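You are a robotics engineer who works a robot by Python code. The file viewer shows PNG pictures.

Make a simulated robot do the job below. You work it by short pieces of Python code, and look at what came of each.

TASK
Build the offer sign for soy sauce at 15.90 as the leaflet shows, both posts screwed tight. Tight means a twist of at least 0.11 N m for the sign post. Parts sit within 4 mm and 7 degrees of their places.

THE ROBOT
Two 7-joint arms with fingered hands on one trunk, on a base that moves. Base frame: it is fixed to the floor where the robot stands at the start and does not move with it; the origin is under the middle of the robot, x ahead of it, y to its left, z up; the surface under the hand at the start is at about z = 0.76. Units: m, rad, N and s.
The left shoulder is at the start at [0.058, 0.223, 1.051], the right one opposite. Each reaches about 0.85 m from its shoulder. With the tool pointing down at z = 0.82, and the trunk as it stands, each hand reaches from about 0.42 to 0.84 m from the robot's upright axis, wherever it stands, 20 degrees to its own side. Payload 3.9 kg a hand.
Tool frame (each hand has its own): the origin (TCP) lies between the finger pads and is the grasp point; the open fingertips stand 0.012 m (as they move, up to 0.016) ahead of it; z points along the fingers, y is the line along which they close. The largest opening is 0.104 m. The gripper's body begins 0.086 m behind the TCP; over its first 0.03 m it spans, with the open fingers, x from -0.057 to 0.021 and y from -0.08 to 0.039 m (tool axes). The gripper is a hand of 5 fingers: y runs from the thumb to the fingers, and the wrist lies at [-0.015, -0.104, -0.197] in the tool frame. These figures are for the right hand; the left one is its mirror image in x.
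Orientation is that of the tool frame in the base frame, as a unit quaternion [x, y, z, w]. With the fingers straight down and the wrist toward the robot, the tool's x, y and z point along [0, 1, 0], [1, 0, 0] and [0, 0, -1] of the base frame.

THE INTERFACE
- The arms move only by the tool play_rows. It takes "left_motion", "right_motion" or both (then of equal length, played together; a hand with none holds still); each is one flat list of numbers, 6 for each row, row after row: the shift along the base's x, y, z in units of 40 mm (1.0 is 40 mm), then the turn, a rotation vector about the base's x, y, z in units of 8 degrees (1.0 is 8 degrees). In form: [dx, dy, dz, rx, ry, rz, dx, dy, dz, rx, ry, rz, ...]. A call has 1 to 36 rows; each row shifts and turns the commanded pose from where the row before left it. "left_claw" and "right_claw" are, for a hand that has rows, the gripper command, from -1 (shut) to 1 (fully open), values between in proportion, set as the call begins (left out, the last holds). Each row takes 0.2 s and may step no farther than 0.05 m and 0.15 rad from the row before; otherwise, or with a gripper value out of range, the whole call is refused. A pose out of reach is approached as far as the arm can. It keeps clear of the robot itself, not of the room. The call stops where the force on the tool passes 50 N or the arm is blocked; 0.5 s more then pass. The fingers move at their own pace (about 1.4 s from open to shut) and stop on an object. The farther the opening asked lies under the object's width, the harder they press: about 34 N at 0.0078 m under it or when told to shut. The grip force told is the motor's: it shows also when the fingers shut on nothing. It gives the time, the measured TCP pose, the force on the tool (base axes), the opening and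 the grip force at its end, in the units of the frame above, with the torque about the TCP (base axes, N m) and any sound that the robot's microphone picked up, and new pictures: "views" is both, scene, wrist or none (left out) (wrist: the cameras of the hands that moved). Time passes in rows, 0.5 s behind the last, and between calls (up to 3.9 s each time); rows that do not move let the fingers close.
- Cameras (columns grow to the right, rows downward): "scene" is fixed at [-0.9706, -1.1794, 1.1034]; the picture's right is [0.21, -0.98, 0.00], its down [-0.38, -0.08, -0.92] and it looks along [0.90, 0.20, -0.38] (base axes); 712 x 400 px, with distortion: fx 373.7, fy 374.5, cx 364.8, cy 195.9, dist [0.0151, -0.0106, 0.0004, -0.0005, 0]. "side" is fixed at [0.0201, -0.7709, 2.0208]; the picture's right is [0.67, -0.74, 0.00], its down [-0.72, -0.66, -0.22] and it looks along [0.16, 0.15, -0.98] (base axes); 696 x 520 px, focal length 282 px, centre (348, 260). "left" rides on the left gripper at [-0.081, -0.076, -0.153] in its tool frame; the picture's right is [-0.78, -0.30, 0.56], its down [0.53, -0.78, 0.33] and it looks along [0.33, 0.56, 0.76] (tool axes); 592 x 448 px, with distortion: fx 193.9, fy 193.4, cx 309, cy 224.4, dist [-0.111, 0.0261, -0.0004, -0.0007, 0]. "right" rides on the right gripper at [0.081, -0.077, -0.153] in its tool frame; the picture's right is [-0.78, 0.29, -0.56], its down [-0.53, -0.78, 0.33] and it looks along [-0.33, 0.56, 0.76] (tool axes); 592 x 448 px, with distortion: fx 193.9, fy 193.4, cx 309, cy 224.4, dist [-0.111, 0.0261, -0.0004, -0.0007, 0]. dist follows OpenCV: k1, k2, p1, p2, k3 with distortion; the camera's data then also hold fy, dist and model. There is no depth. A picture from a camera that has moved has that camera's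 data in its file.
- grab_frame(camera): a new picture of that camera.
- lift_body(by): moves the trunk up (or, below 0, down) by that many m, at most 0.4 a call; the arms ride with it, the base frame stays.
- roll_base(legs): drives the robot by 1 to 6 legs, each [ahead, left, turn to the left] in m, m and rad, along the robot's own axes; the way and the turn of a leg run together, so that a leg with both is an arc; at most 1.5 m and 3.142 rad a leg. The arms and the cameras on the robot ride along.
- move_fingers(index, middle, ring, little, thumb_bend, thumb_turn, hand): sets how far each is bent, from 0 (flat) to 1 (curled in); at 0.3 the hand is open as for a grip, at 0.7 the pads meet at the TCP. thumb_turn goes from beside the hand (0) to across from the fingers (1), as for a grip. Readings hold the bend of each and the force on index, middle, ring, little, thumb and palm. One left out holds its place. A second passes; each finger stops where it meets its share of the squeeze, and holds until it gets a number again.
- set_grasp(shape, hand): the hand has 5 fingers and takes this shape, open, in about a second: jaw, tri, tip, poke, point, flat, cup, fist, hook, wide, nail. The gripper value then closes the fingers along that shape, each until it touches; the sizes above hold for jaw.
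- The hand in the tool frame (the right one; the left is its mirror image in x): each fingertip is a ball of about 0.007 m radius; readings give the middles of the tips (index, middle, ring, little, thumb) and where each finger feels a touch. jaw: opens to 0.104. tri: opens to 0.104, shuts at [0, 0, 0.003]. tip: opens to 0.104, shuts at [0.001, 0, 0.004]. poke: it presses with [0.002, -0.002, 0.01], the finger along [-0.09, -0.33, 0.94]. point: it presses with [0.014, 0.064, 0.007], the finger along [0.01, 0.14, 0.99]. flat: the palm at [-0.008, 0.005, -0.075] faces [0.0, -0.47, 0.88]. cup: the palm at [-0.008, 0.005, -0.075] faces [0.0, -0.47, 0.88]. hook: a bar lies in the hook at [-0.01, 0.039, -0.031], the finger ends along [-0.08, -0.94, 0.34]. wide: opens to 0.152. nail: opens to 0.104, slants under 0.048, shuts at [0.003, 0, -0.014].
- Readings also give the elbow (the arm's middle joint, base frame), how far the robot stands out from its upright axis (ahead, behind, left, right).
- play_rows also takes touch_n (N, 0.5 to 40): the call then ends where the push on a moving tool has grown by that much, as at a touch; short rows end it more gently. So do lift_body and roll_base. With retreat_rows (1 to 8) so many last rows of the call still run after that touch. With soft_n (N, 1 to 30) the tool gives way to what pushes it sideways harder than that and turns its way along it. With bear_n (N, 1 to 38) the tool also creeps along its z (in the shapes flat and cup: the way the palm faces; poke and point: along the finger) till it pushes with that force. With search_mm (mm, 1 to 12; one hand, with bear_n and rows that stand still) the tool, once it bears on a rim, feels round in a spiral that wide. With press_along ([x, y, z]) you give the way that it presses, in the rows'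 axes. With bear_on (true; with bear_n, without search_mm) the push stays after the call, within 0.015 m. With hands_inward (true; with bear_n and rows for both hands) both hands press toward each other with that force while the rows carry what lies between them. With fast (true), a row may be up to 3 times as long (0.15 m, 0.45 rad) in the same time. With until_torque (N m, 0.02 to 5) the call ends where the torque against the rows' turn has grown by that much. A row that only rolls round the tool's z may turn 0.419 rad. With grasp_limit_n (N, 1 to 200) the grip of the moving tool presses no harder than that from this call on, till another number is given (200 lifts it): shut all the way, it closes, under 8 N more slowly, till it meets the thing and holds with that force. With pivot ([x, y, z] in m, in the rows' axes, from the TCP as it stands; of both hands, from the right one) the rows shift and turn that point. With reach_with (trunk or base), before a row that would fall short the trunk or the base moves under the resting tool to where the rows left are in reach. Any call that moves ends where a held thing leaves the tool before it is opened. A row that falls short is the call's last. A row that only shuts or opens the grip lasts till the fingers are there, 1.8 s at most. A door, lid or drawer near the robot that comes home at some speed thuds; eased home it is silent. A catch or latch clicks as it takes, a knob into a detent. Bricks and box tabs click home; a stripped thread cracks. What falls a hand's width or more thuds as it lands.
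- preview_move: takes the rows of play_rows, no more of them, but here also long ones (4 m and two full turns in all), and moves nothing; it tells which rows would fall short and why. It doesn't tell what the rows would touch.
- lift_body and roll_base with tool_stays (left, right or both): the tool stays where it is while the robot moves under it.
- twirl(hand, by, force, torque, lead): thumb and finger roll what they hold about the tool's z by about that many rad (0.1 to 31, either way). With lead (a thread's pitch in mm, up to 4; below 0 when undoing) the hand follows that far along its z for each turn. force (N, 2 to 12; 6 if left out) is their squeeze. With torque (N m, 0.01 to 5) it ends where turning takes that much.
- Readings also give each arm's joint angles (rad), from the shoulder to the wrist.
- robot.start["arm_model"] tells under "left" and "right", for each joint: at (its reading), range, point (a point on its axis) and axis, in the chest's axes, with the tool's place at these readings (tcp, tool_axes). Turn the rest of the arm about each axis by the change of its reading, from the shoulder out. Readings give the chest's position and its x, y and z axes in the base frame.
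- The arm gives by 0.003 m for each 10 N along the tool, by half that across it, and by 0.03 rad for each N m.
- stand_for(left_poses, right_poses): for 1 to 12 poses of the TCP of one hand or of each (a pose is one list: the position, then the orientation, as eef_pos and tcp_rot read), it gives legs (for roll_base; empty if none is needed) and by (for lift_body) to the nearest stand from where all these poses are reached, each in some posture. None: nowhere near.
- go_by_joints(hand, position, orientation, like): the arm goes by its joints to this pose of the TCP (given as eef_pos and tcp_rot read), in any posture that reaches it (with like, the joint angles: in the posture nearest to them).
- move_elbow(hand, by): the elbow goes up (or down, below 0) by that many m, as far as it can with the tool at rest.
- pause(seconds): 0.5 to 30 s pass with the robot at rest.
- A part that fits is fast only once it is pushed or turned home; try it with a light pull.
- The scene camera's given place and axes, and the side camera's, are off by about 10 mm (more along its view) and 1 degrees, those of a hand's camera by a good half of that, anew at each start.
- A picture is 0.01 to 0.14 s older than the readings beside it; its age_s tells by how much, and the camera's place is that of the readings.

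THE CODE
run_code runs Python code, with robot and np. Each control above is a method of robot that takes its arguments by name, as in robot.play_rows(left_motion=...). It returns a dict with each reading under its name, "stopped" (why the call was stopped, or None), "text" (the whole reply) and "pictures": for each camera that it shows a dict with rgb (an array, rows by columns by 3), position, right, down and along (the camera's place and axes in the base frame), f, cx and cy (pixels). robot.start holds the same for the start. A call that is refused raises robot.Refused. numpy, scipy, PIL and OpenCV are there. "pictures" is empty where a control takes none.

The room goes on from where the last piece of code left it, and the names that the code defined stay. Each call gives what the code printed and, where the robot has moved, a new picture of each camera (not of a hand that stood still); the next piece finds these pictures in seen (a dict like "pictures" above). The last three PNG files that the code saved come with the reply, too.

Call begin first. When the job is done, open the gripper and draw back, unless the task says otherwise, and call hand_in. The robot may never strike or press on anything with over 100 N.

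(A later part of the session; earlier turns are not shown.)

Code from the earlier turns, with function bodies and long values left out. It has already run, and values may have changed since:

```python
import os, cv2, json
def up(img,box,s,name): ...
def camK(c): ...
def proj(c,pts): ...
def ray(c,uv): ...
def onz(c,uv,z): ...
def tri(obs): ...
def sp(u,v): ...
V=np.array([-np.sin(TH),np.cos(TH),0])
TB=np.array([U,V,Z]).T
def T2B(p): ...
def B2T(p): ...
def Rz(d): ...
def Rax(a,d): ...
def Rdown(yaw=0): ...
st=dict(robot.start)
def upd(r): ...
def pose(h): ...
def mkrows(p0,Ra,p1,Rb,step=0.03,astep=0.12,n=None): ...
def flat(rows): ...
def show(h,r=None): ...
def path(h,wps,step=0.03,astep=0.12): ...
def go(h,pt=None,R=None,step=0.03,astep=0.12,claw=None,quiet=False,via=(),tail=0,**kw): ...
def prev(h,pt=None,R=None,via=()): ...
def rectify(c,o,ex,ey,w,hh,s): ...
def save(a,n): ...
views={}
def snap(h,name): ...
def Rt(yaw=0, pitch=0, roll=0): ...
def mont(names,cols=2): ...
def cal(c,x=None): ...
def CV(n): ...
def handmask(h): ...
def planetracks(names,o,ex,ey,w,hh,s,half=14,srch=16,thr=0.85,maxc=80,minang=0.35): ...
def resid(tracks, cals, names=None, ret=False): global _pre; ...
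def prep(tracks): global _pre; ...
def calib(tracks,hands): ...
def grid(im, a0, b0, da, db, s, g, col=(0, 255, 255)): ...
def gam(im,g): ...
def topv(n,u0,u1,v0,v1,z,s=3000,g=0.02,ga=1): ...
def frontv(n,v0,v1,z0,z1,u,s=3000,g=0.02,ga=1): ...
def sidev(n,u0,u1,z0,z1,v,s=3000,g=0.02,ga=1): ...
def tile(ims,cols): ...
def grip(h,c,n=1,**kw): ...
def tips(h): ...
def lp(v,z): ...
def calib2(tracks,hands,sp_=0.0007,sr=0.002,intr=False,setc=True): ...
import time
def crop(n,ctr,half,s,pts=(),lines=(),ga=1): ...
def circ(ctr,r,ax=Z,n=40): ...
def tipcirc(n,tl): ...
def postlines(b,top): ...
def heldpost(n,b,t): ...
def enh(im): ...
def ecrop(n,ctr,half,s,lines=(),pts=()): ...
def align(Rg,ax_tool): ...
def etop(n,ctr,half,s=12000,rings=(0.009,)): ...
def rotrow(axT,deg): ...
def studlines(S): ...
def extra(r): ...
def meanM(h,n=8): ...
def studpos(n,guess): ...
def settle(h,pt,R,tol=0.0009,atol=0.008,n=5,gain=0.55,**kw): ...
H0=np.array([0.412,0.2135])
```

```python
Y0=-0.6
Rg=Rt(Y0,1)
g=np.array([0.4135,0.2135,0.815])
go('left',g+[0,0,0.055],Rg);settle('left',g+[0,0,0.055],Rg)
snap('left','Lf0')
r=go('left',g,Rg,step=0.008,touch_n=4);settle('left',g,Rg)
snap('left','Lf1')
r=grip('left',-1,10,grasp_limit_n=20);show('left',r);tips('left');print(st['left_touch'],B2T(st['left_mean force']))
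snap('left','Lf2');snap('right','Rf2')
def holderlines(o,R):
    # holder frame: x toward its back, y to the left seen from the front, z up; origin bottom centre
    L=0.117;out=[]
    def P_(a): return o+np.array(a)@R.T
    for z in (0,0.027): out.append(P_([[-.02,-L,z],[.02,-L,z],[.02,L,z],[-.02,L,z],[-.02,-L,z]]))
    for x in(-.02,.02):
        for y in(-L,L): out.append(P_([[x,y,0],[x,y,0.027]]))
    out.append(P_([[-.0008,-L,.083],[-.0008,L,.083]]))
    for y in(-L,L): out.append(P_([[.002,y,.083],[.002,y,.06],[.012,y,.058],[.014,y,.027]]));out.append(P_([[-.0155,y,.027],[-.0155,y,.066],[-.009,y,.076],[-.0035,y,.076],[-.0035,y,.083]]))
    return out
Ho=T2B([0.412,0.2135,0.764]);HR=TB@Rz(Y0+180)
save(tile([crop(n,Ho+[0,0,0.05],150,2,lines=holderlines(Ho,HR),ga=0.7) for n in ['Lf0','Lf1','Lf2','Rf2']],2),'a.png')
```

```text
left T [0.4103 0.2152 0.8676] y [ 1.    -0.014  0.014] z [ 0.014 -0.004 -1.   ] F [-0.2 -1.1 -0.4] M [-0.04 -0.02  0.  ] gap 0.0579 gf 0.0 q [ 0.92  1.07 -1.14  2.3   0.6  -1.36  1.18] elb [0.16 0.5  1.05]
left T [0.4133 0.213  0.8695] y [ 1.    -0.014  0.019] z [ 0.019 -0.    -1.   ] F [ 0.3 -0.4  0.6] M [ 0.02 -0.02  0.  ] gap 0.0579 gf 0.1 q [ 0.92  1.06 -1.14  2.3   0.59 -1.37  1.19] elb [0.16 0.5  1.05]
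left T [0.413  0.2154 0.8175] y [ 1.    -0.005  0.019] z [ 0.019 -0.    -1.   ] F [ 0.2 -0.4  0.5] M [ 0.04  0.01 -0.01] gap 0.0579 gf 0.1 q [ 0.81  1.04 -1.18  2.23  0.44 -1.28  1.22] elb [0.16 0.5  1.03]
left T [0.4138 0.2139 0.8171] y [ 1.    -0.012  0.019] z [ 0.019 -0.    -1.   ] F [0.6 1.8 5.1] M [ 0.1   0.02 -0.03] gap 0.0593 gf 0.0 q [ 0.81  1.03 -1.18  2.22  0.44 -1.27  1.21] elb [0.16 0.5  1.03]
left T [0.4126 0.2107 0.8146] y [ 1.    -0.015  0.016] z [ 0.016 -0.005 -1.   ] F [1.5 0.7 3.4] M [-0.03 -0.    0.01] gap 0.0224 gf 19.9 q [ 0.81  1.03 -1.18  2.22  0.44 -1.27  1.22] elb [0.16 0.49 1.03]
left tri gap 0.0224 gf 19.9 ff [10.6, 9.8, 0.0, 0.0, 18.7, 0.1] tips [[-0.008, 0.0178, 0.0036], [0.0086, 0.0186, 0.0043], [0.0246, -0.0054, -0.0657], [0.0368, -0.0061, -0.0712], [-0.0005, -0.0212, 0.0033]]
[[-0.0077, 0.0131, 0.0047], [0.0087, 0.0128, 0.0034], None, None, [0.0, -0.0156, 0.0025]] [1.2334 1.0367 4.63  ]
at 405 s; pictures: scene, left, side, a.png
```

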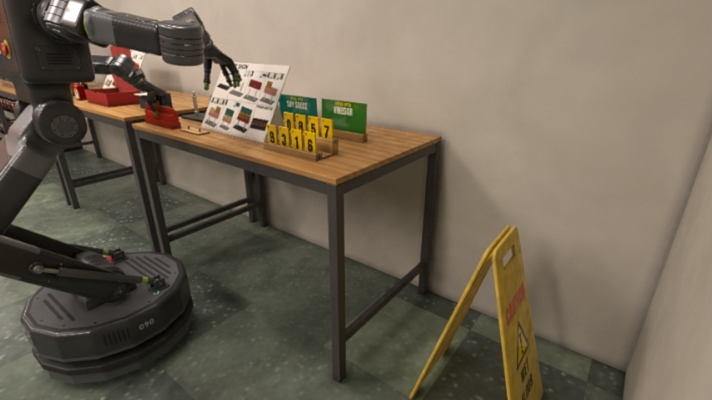

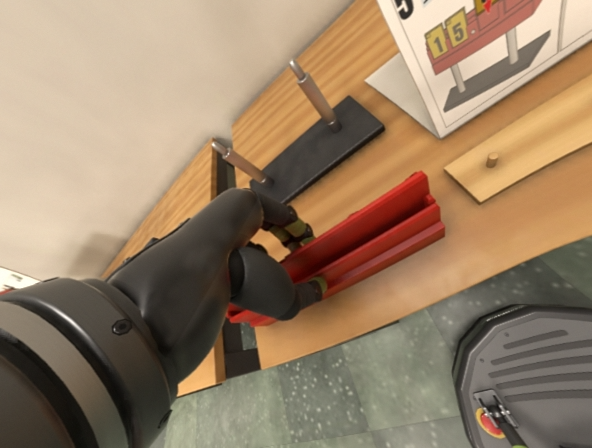

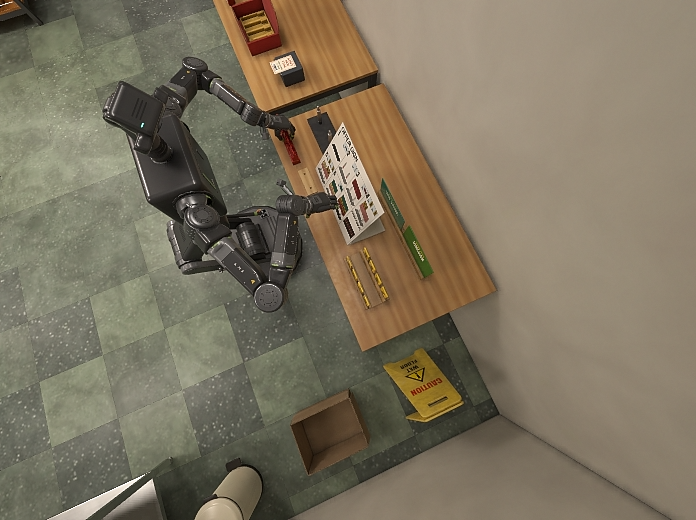

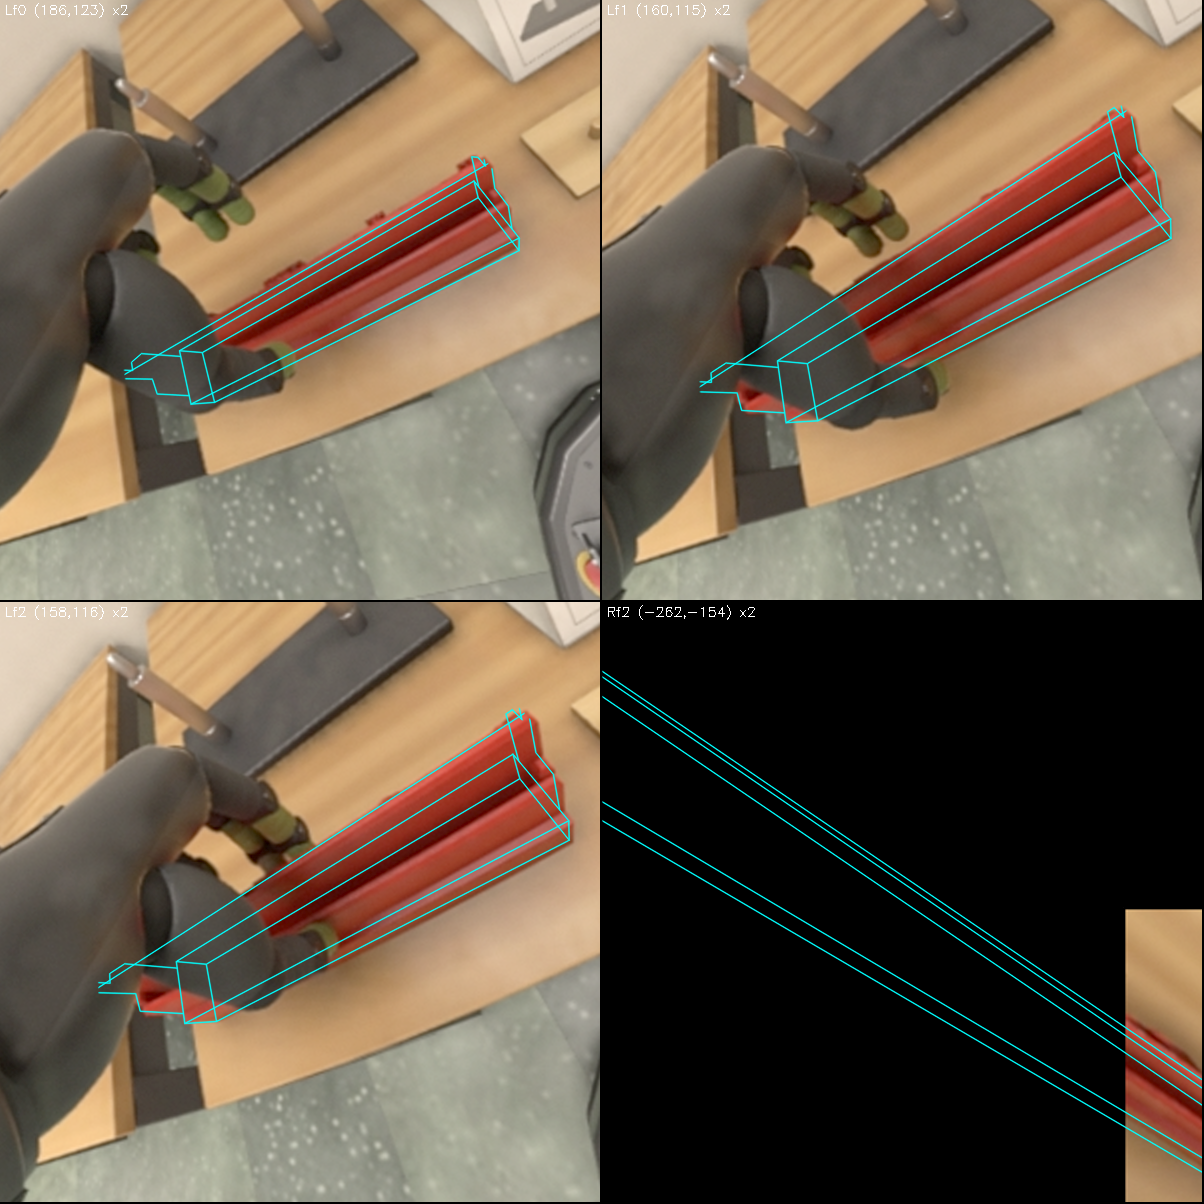

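```python
pg,Rg_=pose('left');Ho_t=Rg_.T@(Ho-pg);HR_t=Rg_.T@HR
p=B2T(pg)
r=go('left',p+[0,0,0.012],None,step=0.004,tail=3);print(B2T(st['left_mean force']))
r=go('left',p+[0,0,0.04],None,step=0.008,tail=3);print(B2T(st['left_mean force']));tips('left');print(st['left_touch'])
snap('left','Lf3')
def heldholder(n): c=views[n];return holderlines(c['tp']+c['tR']@Ho_t,c['tR']@HR_t)
save(crop('Lf3',views['Lf3']['tp']-0.03*V,140,4,lines=heldholder('Lf3'),ga=0.7),'a.png')
```

```text
left T [0.4123 0.2116 0.8251] y [ 1.    -0.012  0.012] z [ 0.012 -0.003 -1.   ] F [ 0.4 -0.1 -2.6] M [0.01 0.02 0.01] gap 0.0224 gf 20.2 q [ 0.83  1.03 -1.17  2.24  0.47 -1.29  1.21] elb [0.16 0.5  1.03]
[ 0.2215 -0.2732 -2.78  ]
left T [0.413  0.2104 0.8534] y [ 1.    -0.012  0.011] z [ 0.011 -0.005 -1.   ] F [-0.4  0.8 -2.6] M [0.   0.   0.01] gap 0.0221 gf 20.2 q [ 0.87  1.04 -1.13  2.28  0.55 -1.35  1.19] elb [0.17 0.5  1.04]
[ 0.0423 -0.1674 -2.45  ]
left tri gap 0.0221 gf 20.2 ff [9.8, 8.8, 0.0, 0.0, 18.6, 0.1] tips [[-0.0083, 0.0174, 0.0039], [0.0076, 0.0181, 0.0038], [0.0238, -0.0036, -0.0656], [0.0368, -0.0061, -0.0712], [-0.0005, -0.0212, 0.0033]]
[[-0.0082, 0.0128, 0.0038], [0.0075, 0.0126, 0.004], None, None, [-0.0001, -0.0156, 0.0028]]
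at 408 s; pictures: scene, left, side, a.png
```

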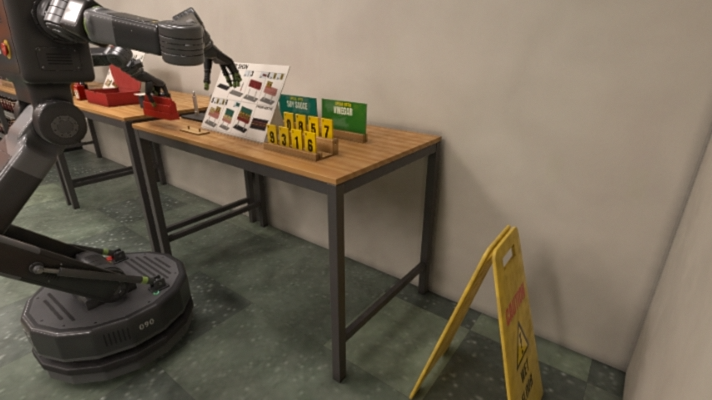

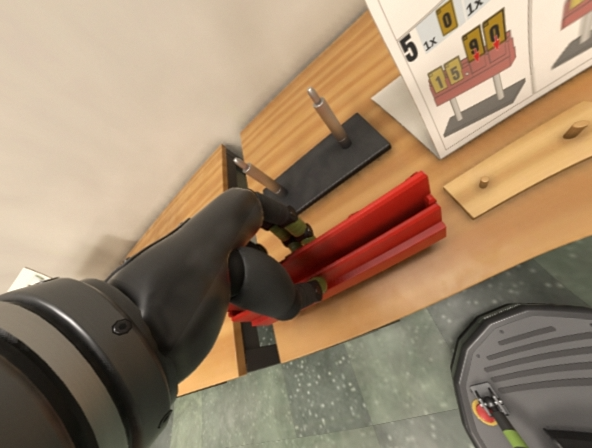

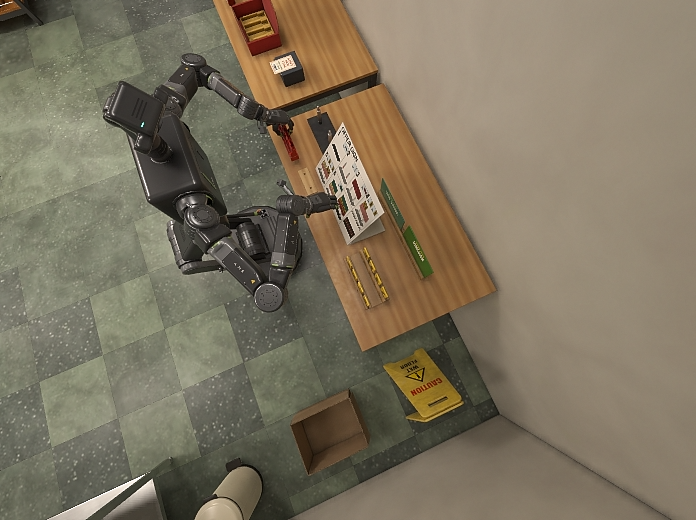

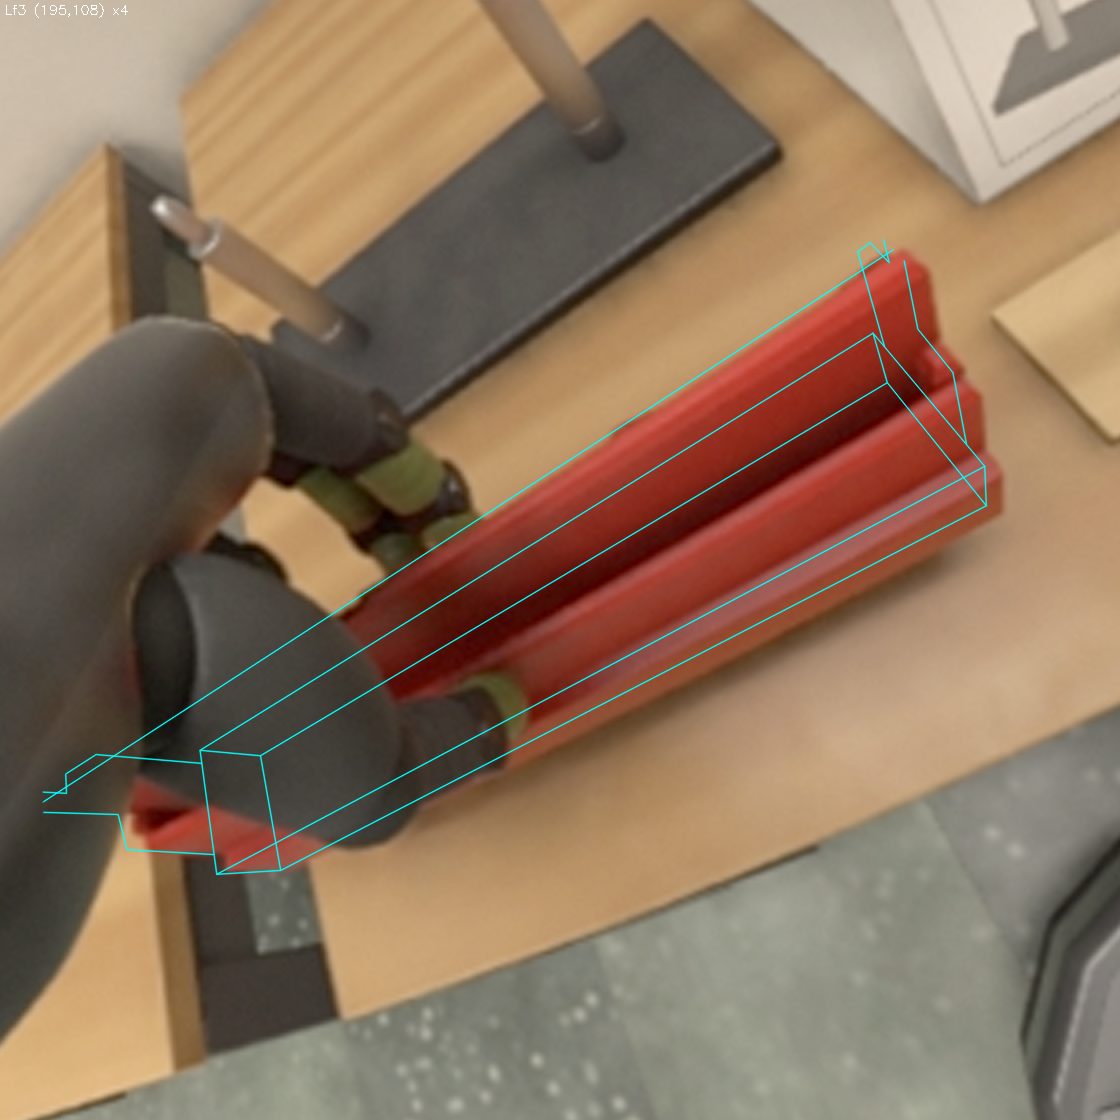

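```python
p,Rc=pose('left');p=B2T(p)
r=go('left',[0.412,0.2135,0.856],Rz(-90)@Rc,astep=0.09);tips('left')
snap('left','Lf4')
if not r['stopped']:
    r=go('left',[0.412,0.2135,0.856],Rz(-180)@Rc,astep=0.09,tail=2);tips('left');print(st['left_touch'])
snap('left','Lf5')
save(tile([crop(n,views[n]['tp']+views[n]['tR']@np.array([-0.03,0,0]),140,2,lines=heldholder(n),ga=0.7) for n in ['Lf4','Lf5']],2),'a.png')
```

```text
left T [0.4126 0.2134 0.8558] y [-0.013 -1.     0.019] z [-0.002 -0.019 -1.   ] F [-0.4 -0.7 -2.5] M [-0.01 -0.   -0.01] gap 0.0218 gf 19.9 q [ 1.07  1.05 -1.18  1.78  1.85 -1.14 -1.03] elb [0.18 0.5  1.07]
left tri gap 0.0218 gf 19.9 ff [9.9, 8.4, 0.1, 0.0, 18.5, 0.1] tips [[-0.0082, 0.0184, 0.0039], [0.0076, 0.0181, 0.0038], [0.0238, -0.0036, -0.0656], [0.0368, -0.0061, -0.0712], [-0.0008, -0.0205, 0.0035]]
left T [0.412  0.2147 0.8563] y [-1.     0.008  0.012] z [-0.012  0.003 -1.   ] F [-0.4  0.6 -1.9] M [0.01 0.03 0.01] gap 0.0207 gf 20.0 q [ 1.45  0.63 -1.63  1.43  1.93 -1.85 -2.31] elb [0.3  0.4  1.11]
left tri gap 0.0207 gf 20.0 ff [9.7, 8.7, 0.1, 0.0, 18.2, 0.0] tips [[-0.01, 0.0181, 0.0036], [0.0087, 0.0168, 0.0045], [0.0238, -0.0036, -0.0656], [0.0368, -0.0061, -0.0712], [-0.0008, -0.0205, 0.0035]]
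[[-0.0102, 0.0131, 0.004], [0.0089, 0.0134, 0.0047], None, None, [-0.0012, -0.0157, 0.003]]
at 416 s; pictures: scene, left, side, a.png
```

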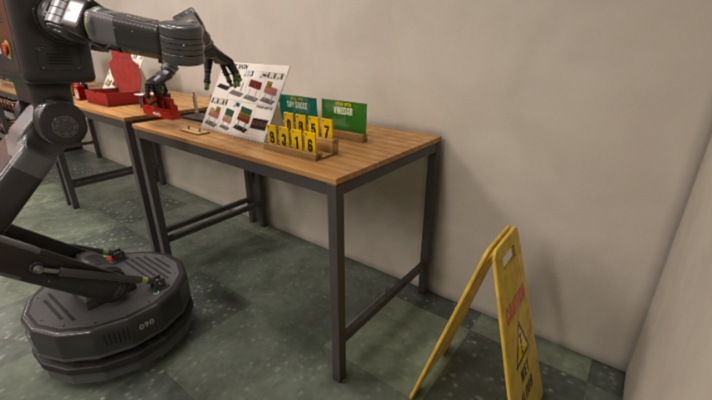

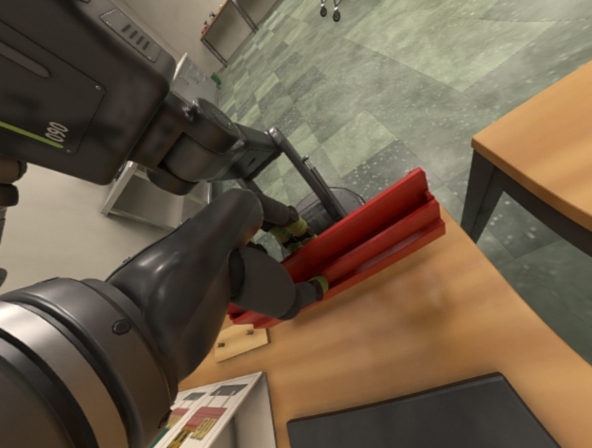

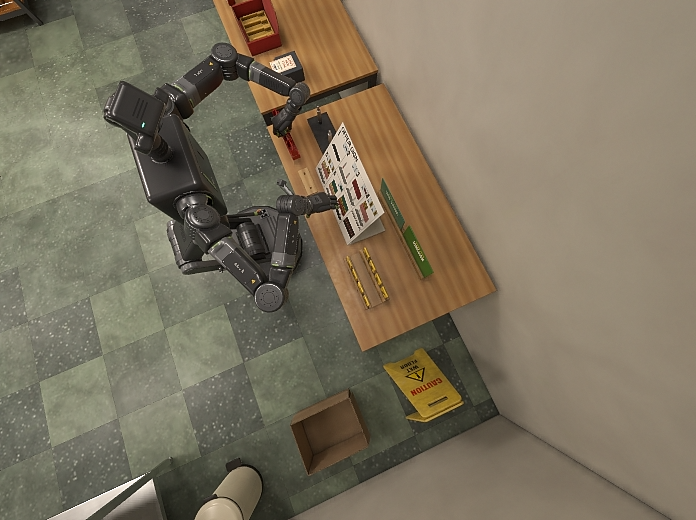

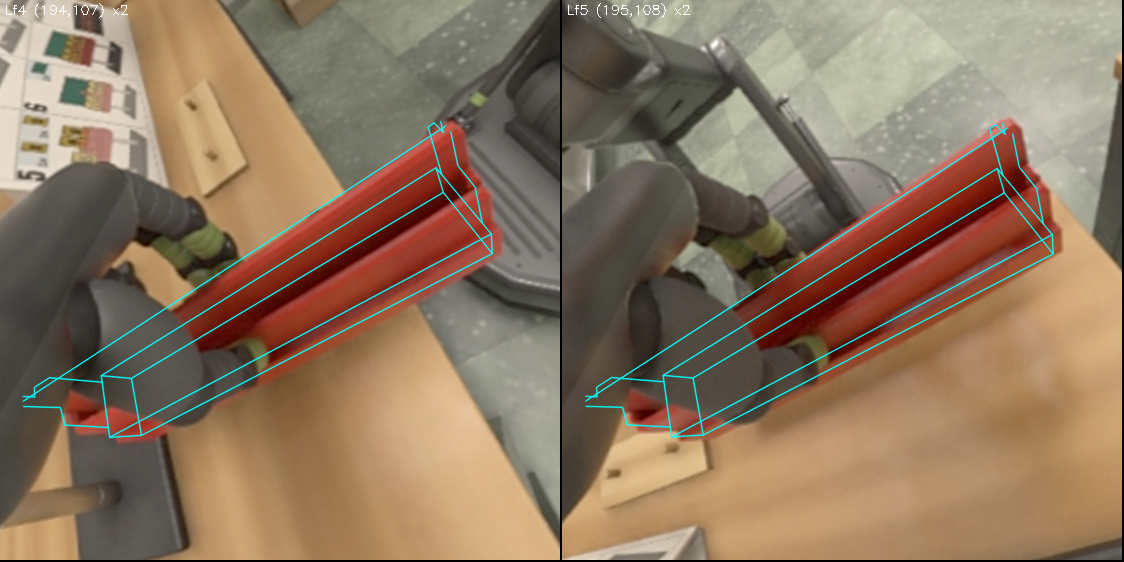

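```python
r=go('left',[0.412,0.2135,0.826],None,step=0.01)
r=go('left',[0.412,0.2135,0.808],None,step=0.002,touch_n=4.5,tail=0)
r=upd(robot.pause(seconds=0.5));print(B2T(st['left_mean force']),B2T(st['left_moment']))
snap('left','Lf6')
save(crop('Lf6',views['Lf6']['tp']+0.03*V,140,3,lines=holderlines(T2B([0.412,0.2135,0.764]),TB@Rz(Y0)),ga=0.7),'a.png')
```

```text
left T [0.4119 0.2131 0.826 ] y [-1.     0.005  0.012] z [-0.012  0.003 -1.   ] F [-0.4 -0.7 -2.4] M [0.01 0.03 0.04] gap 0.0207 gf 19.4 q [ 1.4   0.61 -1.64  1.39  1.89 -1.81 -2.34] elb [0.3  0.39 1.1 ]
left T [0.4123 0.2119 0.8148] y [-1.     0.005  0.015] z [-0.015  0.003 -1.   ] F [-1.  -0.  -2.5] M [-0.01  0.02  0.01] gap 0.0207 gf 19.7 q [ 1.38  0.61 -1.64  1.37  1.87 -1.8  -2.35] elb [0.3  0.39 1.09]
  STOPPED: stopped in row 9 (left hand): the force on the tool changed by as much as was asked; the commanded pose now lies on the row's line, as far along as the tool got
[-0.5527 -0.1607 -1.12  ] [-0.0082  0.0182 -0.01  ]
at 421 s; pictures: scene, left, side, a.png
```

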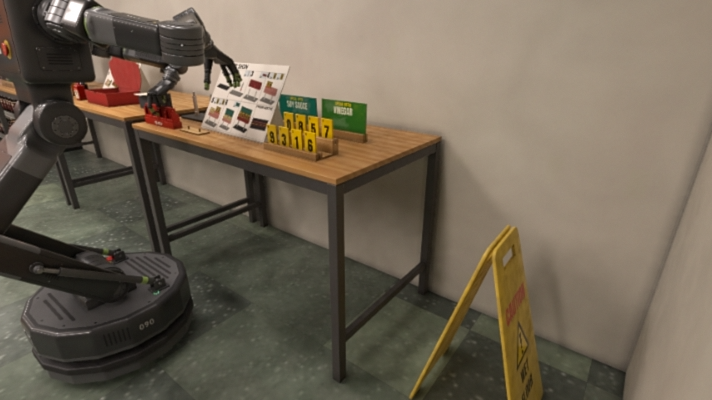

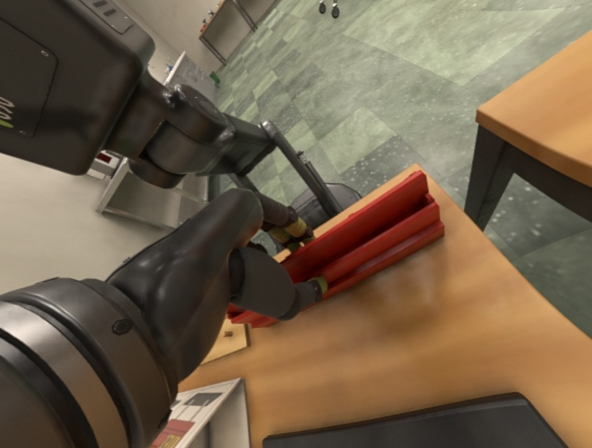

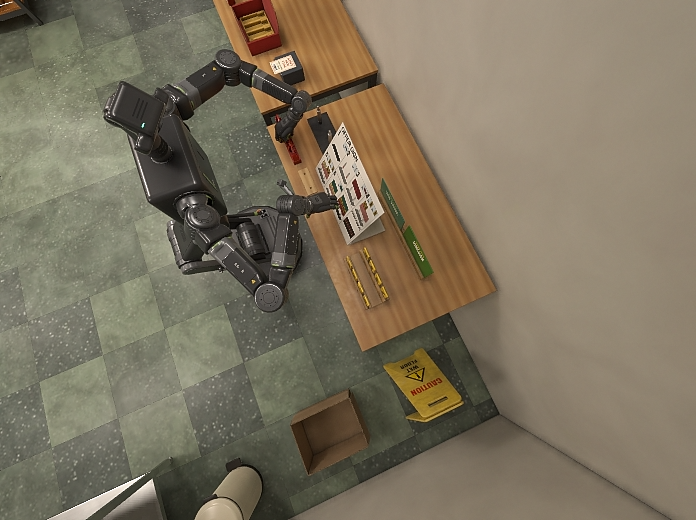

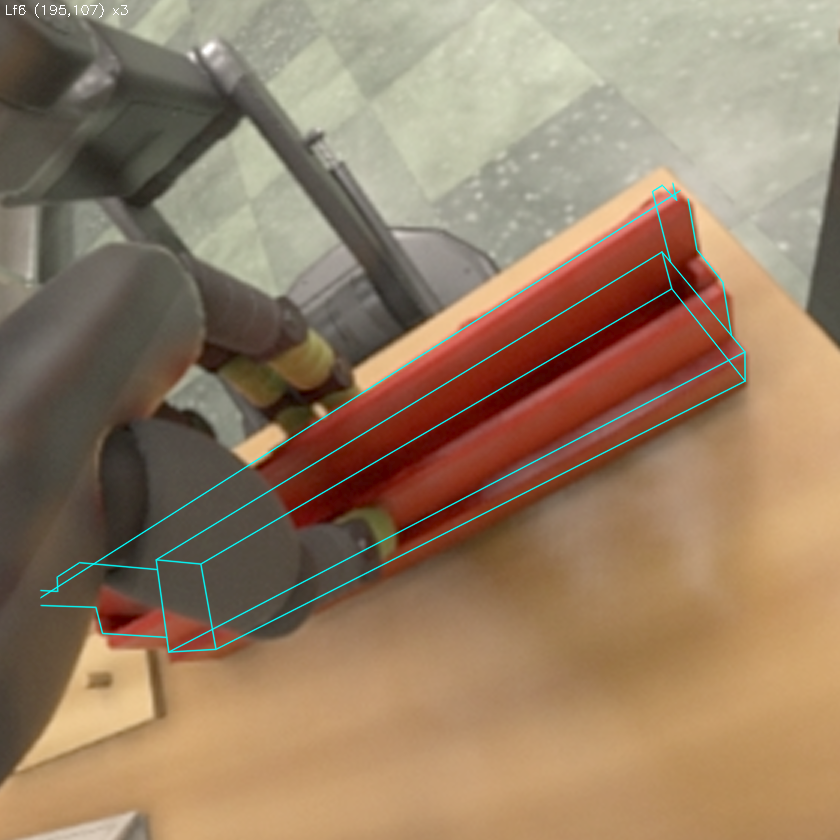

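```python
r=upd(robot.play_rows(left_motion=[0,0,-0.025,0,0,0]))
grip('left',-0.2,5);tips('left');show('left')
p=B2T(pose('left')[0])
go('left',p+[0,0,0.075],None,step=0.01)
snap('left','Lg0')
go('left',[0.43,0.2135,0.90],Rt(0),via=[([0.412,0.2135,0.90],Rt(-90))],astep=0.13)
snap('left','Lg1')
go('left',[0.49,0.29,0.90],Rt(0,-5));snap('left','Lg2')
go('left',[0.42,0.29,0.90],Rt(0,10));snap('left','Lg3')
save(tile([topv(n,0.375,0.455,0.075,0.345,0.835,4800,0.01,0.6) for n in ['Lg0','Lg2']],1),'b.png')
Ho=T2B([0.4135,0.2135,0.764]);HR=TB@Rz(Y0)
save(tile([crop(n,Ho+[0,0,0.05],150,2,lines=holderlines(Ho,HR),ga=0.7) for n in ['Lg0','Lg1','Lg2','Lg3']],2),'a.png')
```

```text
left tri gap 0.0395 gf 0.0 ff [0.1, 0.0, 2.9, 0.1, 0.1, 0.0] tips [[-0.0088, 0.0285, 0.0041], [0.0082, 0.0289, 0.0044], [0.0243, -0.0071, -0.0552], [0.0355, -0.0083, -0.0612], [0.0004, -0.0292, 0.0035]]
left T [0.4106 0.2137 0.8147] y [-1.     0.005  0.013] z [-0.013  0.002 -1.   ] F [1.5 1.  3. ] M [-0.1   0.04  0.01] gap 0.0395 gf 0.0 q [ 1.38  0.61 -1.64  1.37  1.87 -1.8  -2.36] elb [0.3  0.39 1.09]
left T [0.412  0.2128 0.8901] y [-1.     0.005  0.011] z [-0.011  0.005 -1.   ] F [0.4 0.3 0.5] M [-0.01 -0.02 -0.04] gap 0.0395 gf 0.1 q [ 1.55  0.64 -1.68  1.46  2.01 -1.86 -2.29] elb [0.3  0.4  1.13]
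left T [0.4299 0.213  0.8996] y [ 1.    -0.005 -0.009] z [-0.009  0.001 -1.   ] F [-0.1 -0.1  0.2] M [ 0.01  0.03 -0.01] gap 0.0395 gf 0.0 q [ 1.58  1.07 -1.72  2.26  0.8  -1.24  1.35] elb [0.2  0.5  1.14]
left T [0.4895 0.2897 0.8992] y [ 0.997  0.003 -0.083] z [-0.083 -0.003 -0.997] F [-0.4  0.  -0.7] M [ 0.02  0.03 -0.02] gap 0.0395 gf 0.1 q [ 1.63  1.13 -1.73  1.95  1.05 -1.06  0.98] elb [0.18 0.51 1.15]
left T [0.4202 0.2908 0.8985] y [0.985 0.002 0.174] z [ 0.174  0.001 -0.985] F [ 0.8 -0.2 -0.1] M [0.01 0.   0.02] gap 0.0395 gf 0.0 q [ 1.45  1.38 -1.74  2.34  0.5  -1.01  1.32] elb [0.1  0.54 1.15]
at 434 s; pictures: scene, left, side, b.png, a.png
```

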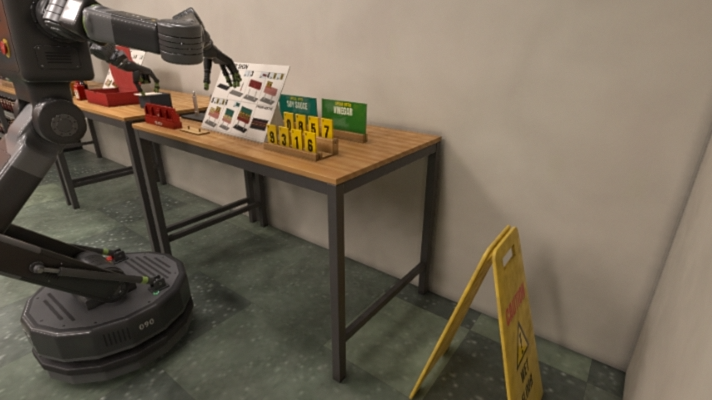

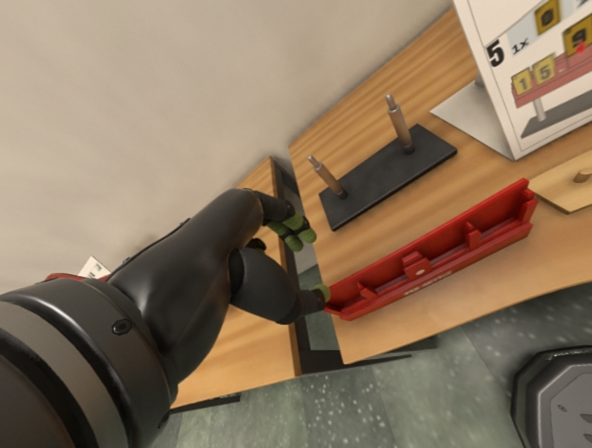

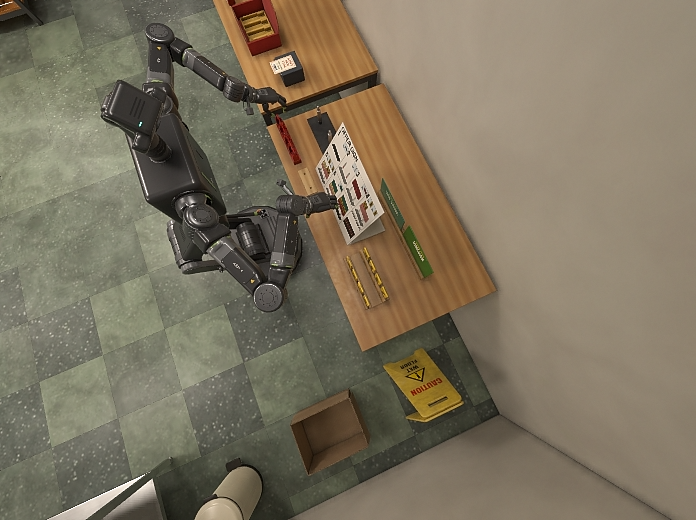

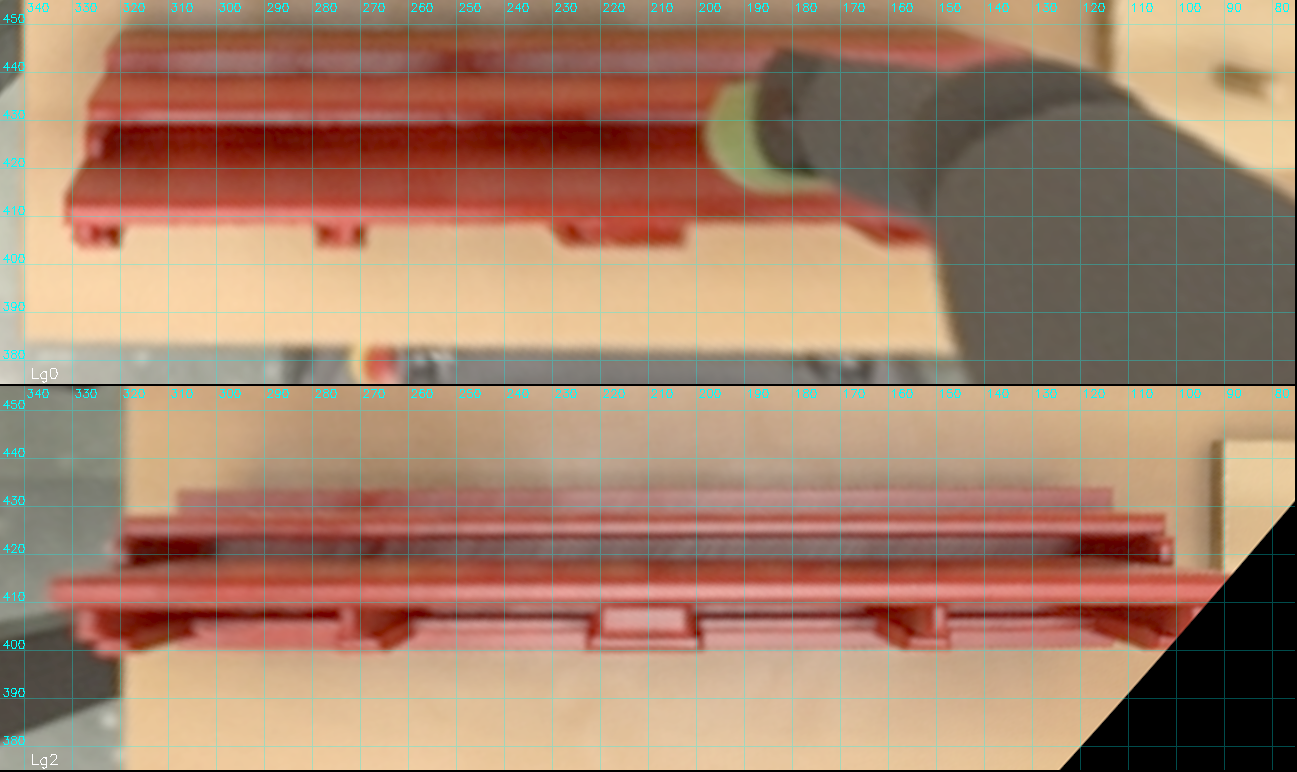

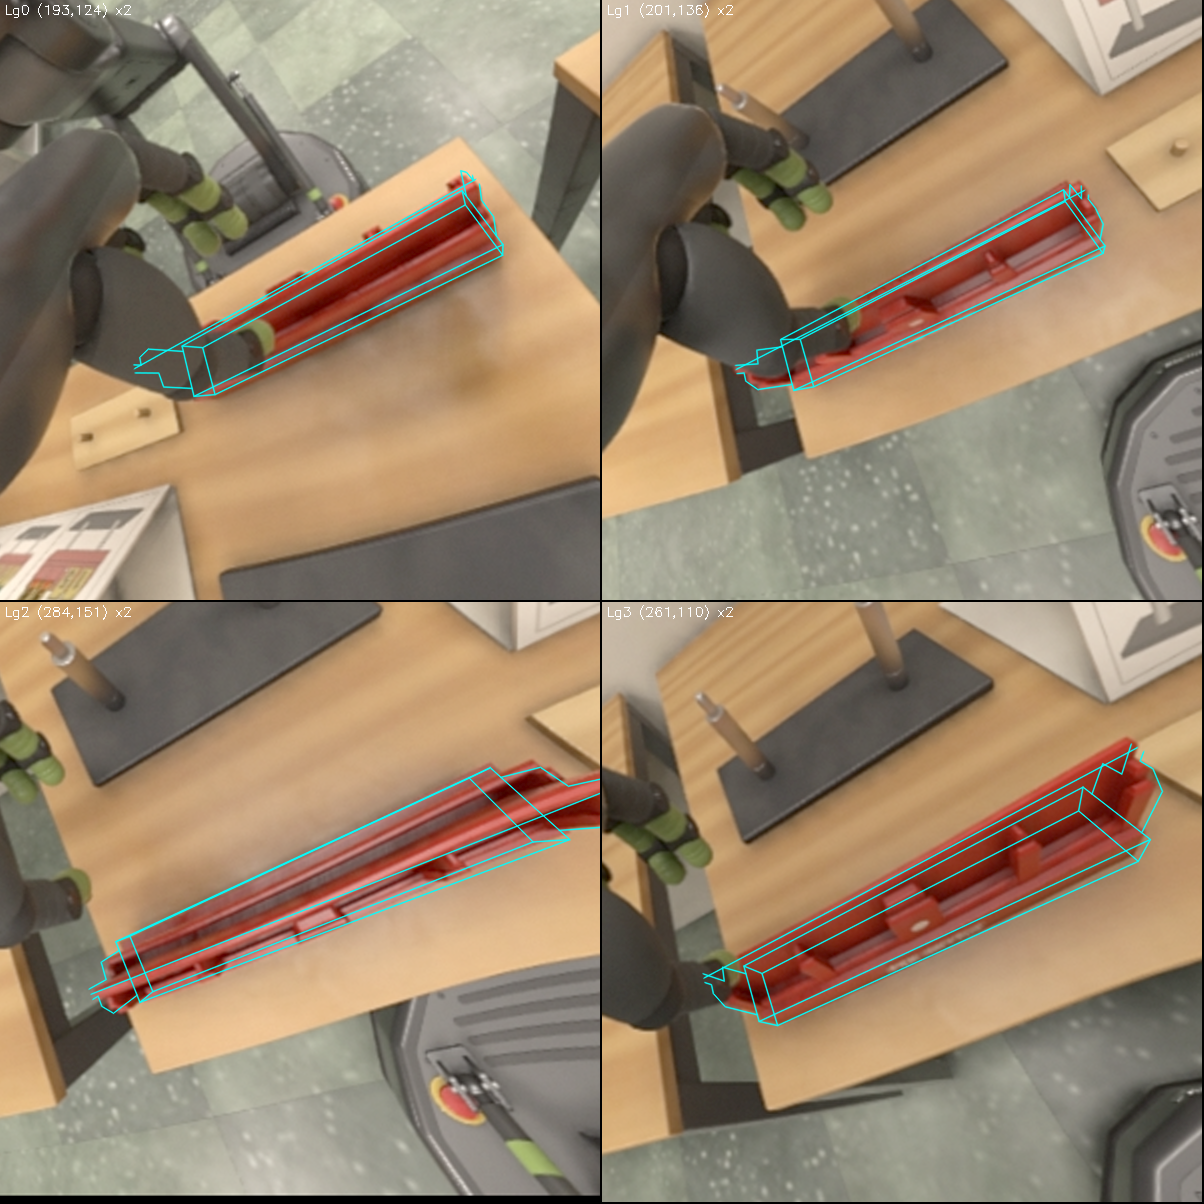

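```python
def prism(prof,y0,y1): return np.array([[x,y,z] for y in(y0,y1) for x,z in prof])
HD=dict(L=0.117,w=0.02,hb=0.027,hw=0.083,xw0=-0.0035,xw1=0.002,xb=0.014,hl=0.058,xf=-0.0155,hd=0.066,hd2=0.076)
def holdermodel(D):
    L=D['L'];M=[prism([(-D['w'],0),(D['w'],0),(D['w'],D['hb']),(-D['w'],D['hb'])],-L,L)]
    xm=(D['xw0']+D['xw1'])/2
    M.append(prism([(D['xw0'],0.02),(D['xw1'],0.02),(D['xw1'],D['hw']-0.005),(xm+0.0012,D['hw']),(xm-0.0012,D['hw']),(D['xw0'],D['hw']-0.005)],-L,L))
    M.append(prism([(D['xb']-0.004,0.02),(D['xb'],0.02),(D['xb'],D['hl']-0.003),(D['xb']-0.001,D['hl']),(D['xb']-0.003,D['hl'])],-L,L))
    M.append(prism([(D['xf'],0.02),(0,0.02),(0,0.035),(D['xf'],0.035)],-L,L))
    pf=[(D['xf'],0.02),(0,0.02),(0,D['hd2']),(-0.009,D['hd2']),(D['xf'],D['hd'])]
    for a,b in[(-L,-L+0.005),(-0.064,-0.058),(-0.011,0.011),(0.058,0.064),(L-0.005,L)]: M.append(prism(pf,a,b))
    for a,b in[(-L,-L+0.003),(L-0.003,L)]: M.append(prism([(0,0.02),(0.011,0.02),(0.011,D['hl']+0.003),(0,D['hl']+0.003)],a,b))
    return M
def undist(c,img,f=194*1.0,W=900,H=760):
    K,d,_,_=camK(c);K2=np.array([[f,0,W/2],[0,f,H/2],[0,0,1.]])
    m1,m2=cv2.initUndistortRectifyMap(K,d,None,K2,(W,H),cv2.CV_32FC1)
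    return cv2.remap(img,m1,m2,cv2.INTER_LINEAR),K2
def redness(rgb):
    lab=cv2.cvtColor(rgb.astype(np.float32)/255,cv2.COLOR_RGB2LAB);return np.clip((lab[...,1]-0.5*lab[...,2]-3)/16,0,1)
def render(c,K2,parts,box,ss=4):
    _,_,R,p=camK(c);x0,y0,x1,y1=box
    im=np.zeros(((y1-y0)*ss,(x1-x0)*ss),np.uint8)
    for P_ in parts:
        q=(P_-p)@R.T;uv=q[:,:2]/np.maximum(q[:,2:3],0.01)*K2[0,0]+K2[:2,2]
        uv=(uv-[x0,y0]+0.5)*ss-0.5
        h=cv2.convexHull(np.round(uv*16).astype(np.int32));cv2.fillConvexPoly(im,h,255,cv2.LINE_8,4)
    return cv2.resize(im,None,fx=1/ss,fy=1/ss,interpolation=cv2.INTER_AREA).astype(np.float32)/255
def prepview(n,parts,score,occ=None,pad=14):
    c=CV(n);s,K2=undist(c,score(c['rgb']))
    m=handmask(c['hand']) if 'hand' in c else np.full(c['rgb'].shape[:2],255,np.uint8)
    if occ is not None: m=m&~occ(c)
    m=undist(c,m)[0]>250
    full=render(c,K2,parts,(0,0,900,760),1)>0
    ys,xs=np.where(full);box=(max(0,xs.min()-pad),max(0,ys.min()-pad),min(900,xs.max()+pad),min(760,ys.max()+pad))
    near=cv2.dilate(full.astype(np.uint8),np.ones((2*pad+1,2*pad+1),np.uint8))>0
    sl=np.s_[box[1]:box[3],box[0]:box[2]]
    return dict(n=n,c=c,K=K2,box=box,s=s[sl],m=(m&near)[sl],rgb=undist(c,c['rgb'])[0][sl])
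def silfit(vs,partsf,x0,step,prior,sig=(2.5,1.0),nit=6):
    x=np.array(x0,float);step=np.array(step,float);prior=np.array(prior,float)
    for sg in sig:
        def res(x):
            out=[]
            for v in vs:
                d=(cv2.GaussianBlur(render(v['c'],v['K'],partsf(x,v['n']),v['box']),(0,0),0.7)-v['s'])*v['m']
                out.append(cv2.GaussianBlur(d,(0,0),sg)[v['m']])
            return np.concatenate(out)
        for it in range(nit):
            r=res(x);J=np.array([(res(x+np.eye(len(x))[i]*step[i])-res(x-np.eye(len(x))[i]*step[i]))/2/step[i] for i in range(len(x))]).T
            w=1/(1+(r/0.25)**2);A=(J*w[:,None]).T@J+np.diag(1/prior**2);dx=-np.linalg.solve(A,(J*w[:,None]).T@r+(x-x0)/prior**2);x+=dx
            if np.all(abs(dx)<0.1*step): break
    return x,np.sqrt(np.diag(np.linalg.inv(A)))
def silshow(v,parts,s=3):
    im=gam(cv2.resize(v['rgb'],None,fx=s,fy=s,interpolation=cv2.INTER_CUBIC),0.7)
    r=cv2.resize(render(v['c'],v['K'],parts,v['box']),None,fx=s,fy=s,interpolation=cv2.INTER_CUBIC)>0.5
    e=r&~(cv2.erode(r.astype(np.uint8),np.ones((3,3),np.uint8))>0);mm=cv2.resize(v['m'].astype(np.uint8),None,fx=s,fy=s,interpolation=cv2.INTER_NEAREST)>0
    im[e&mm]=(0,255,255);im[e&~mm]=(0,90,255);cv2.putText(im,v['n'],(4,14),0,0.45,(255,255,255),1);return im
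def place(M,o,R): return [o+P_@R.T for P_ in M]
keys=list(HD)
oldv=['L2','L5','L6','Le1','Le2','Le3','Le4','L4','Rb2','Rd2'];newv=['Lg0','Lg1','Lg2','Lg3']
def pf(x,n):
    D=dict(zip(keys,x[7:]));M=holdermodel(D)
    if n in oldv: return place(M,T2B([x[0],x[1],x[6]]),TB@Rz(180+np.degrees(x[2])))
    return place(M,T2B([x[3],x[4],x[6]]),TB@Rz(np.degrees(x[5])))
x0=np.r_[0.412,0.2135,-0.01,0.4135,0.2112,0,0.764,[HD[k] for k in keys]]
vs=[prepview(n,pf(x0,n),redness) for n in oldv+newv]
t0=time.time();xh,sd=silfit(vs,pf,x0,[0.0006,0.0006,0.005]*2+[0.0006]*12,[0.003]*2+[0.03]+[0.003]*2+[0.03]+[0.002]*12,sig=(1.2,),nit=4);print(time.time()-t0)
print(xh[:7],dict(zip(keys,xh[7:].round(4))))
save(tile([silshow(v,pf(xh,v['n']),2) for v in vs if v['n'] in('L6','L5','Le1','Lg1','Lg3','Rb2')],2),'a.png')
```

```text
4.26466178894043
[ 0.4125  0.2135 -0.0099  0.4147  0.2128  0.0015  0.7648] {'L': np.float64(0.1167), 'w': np.float64(0.0193), 'hb': np.float64(0.0295), 'hw': np.float64(0.0839), 'xw0': np.float64(-0.0047), 'xw1': np.float64(0.0031), 'xb': np.float64(0.0138), 'hl': np.float64(0.0555), 'xf': np.float64(-0.0158), 'hd': np.float64(0.0618), 'hd2': np.float64(0.0732)}
at 434 s; pictures: a.png
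```

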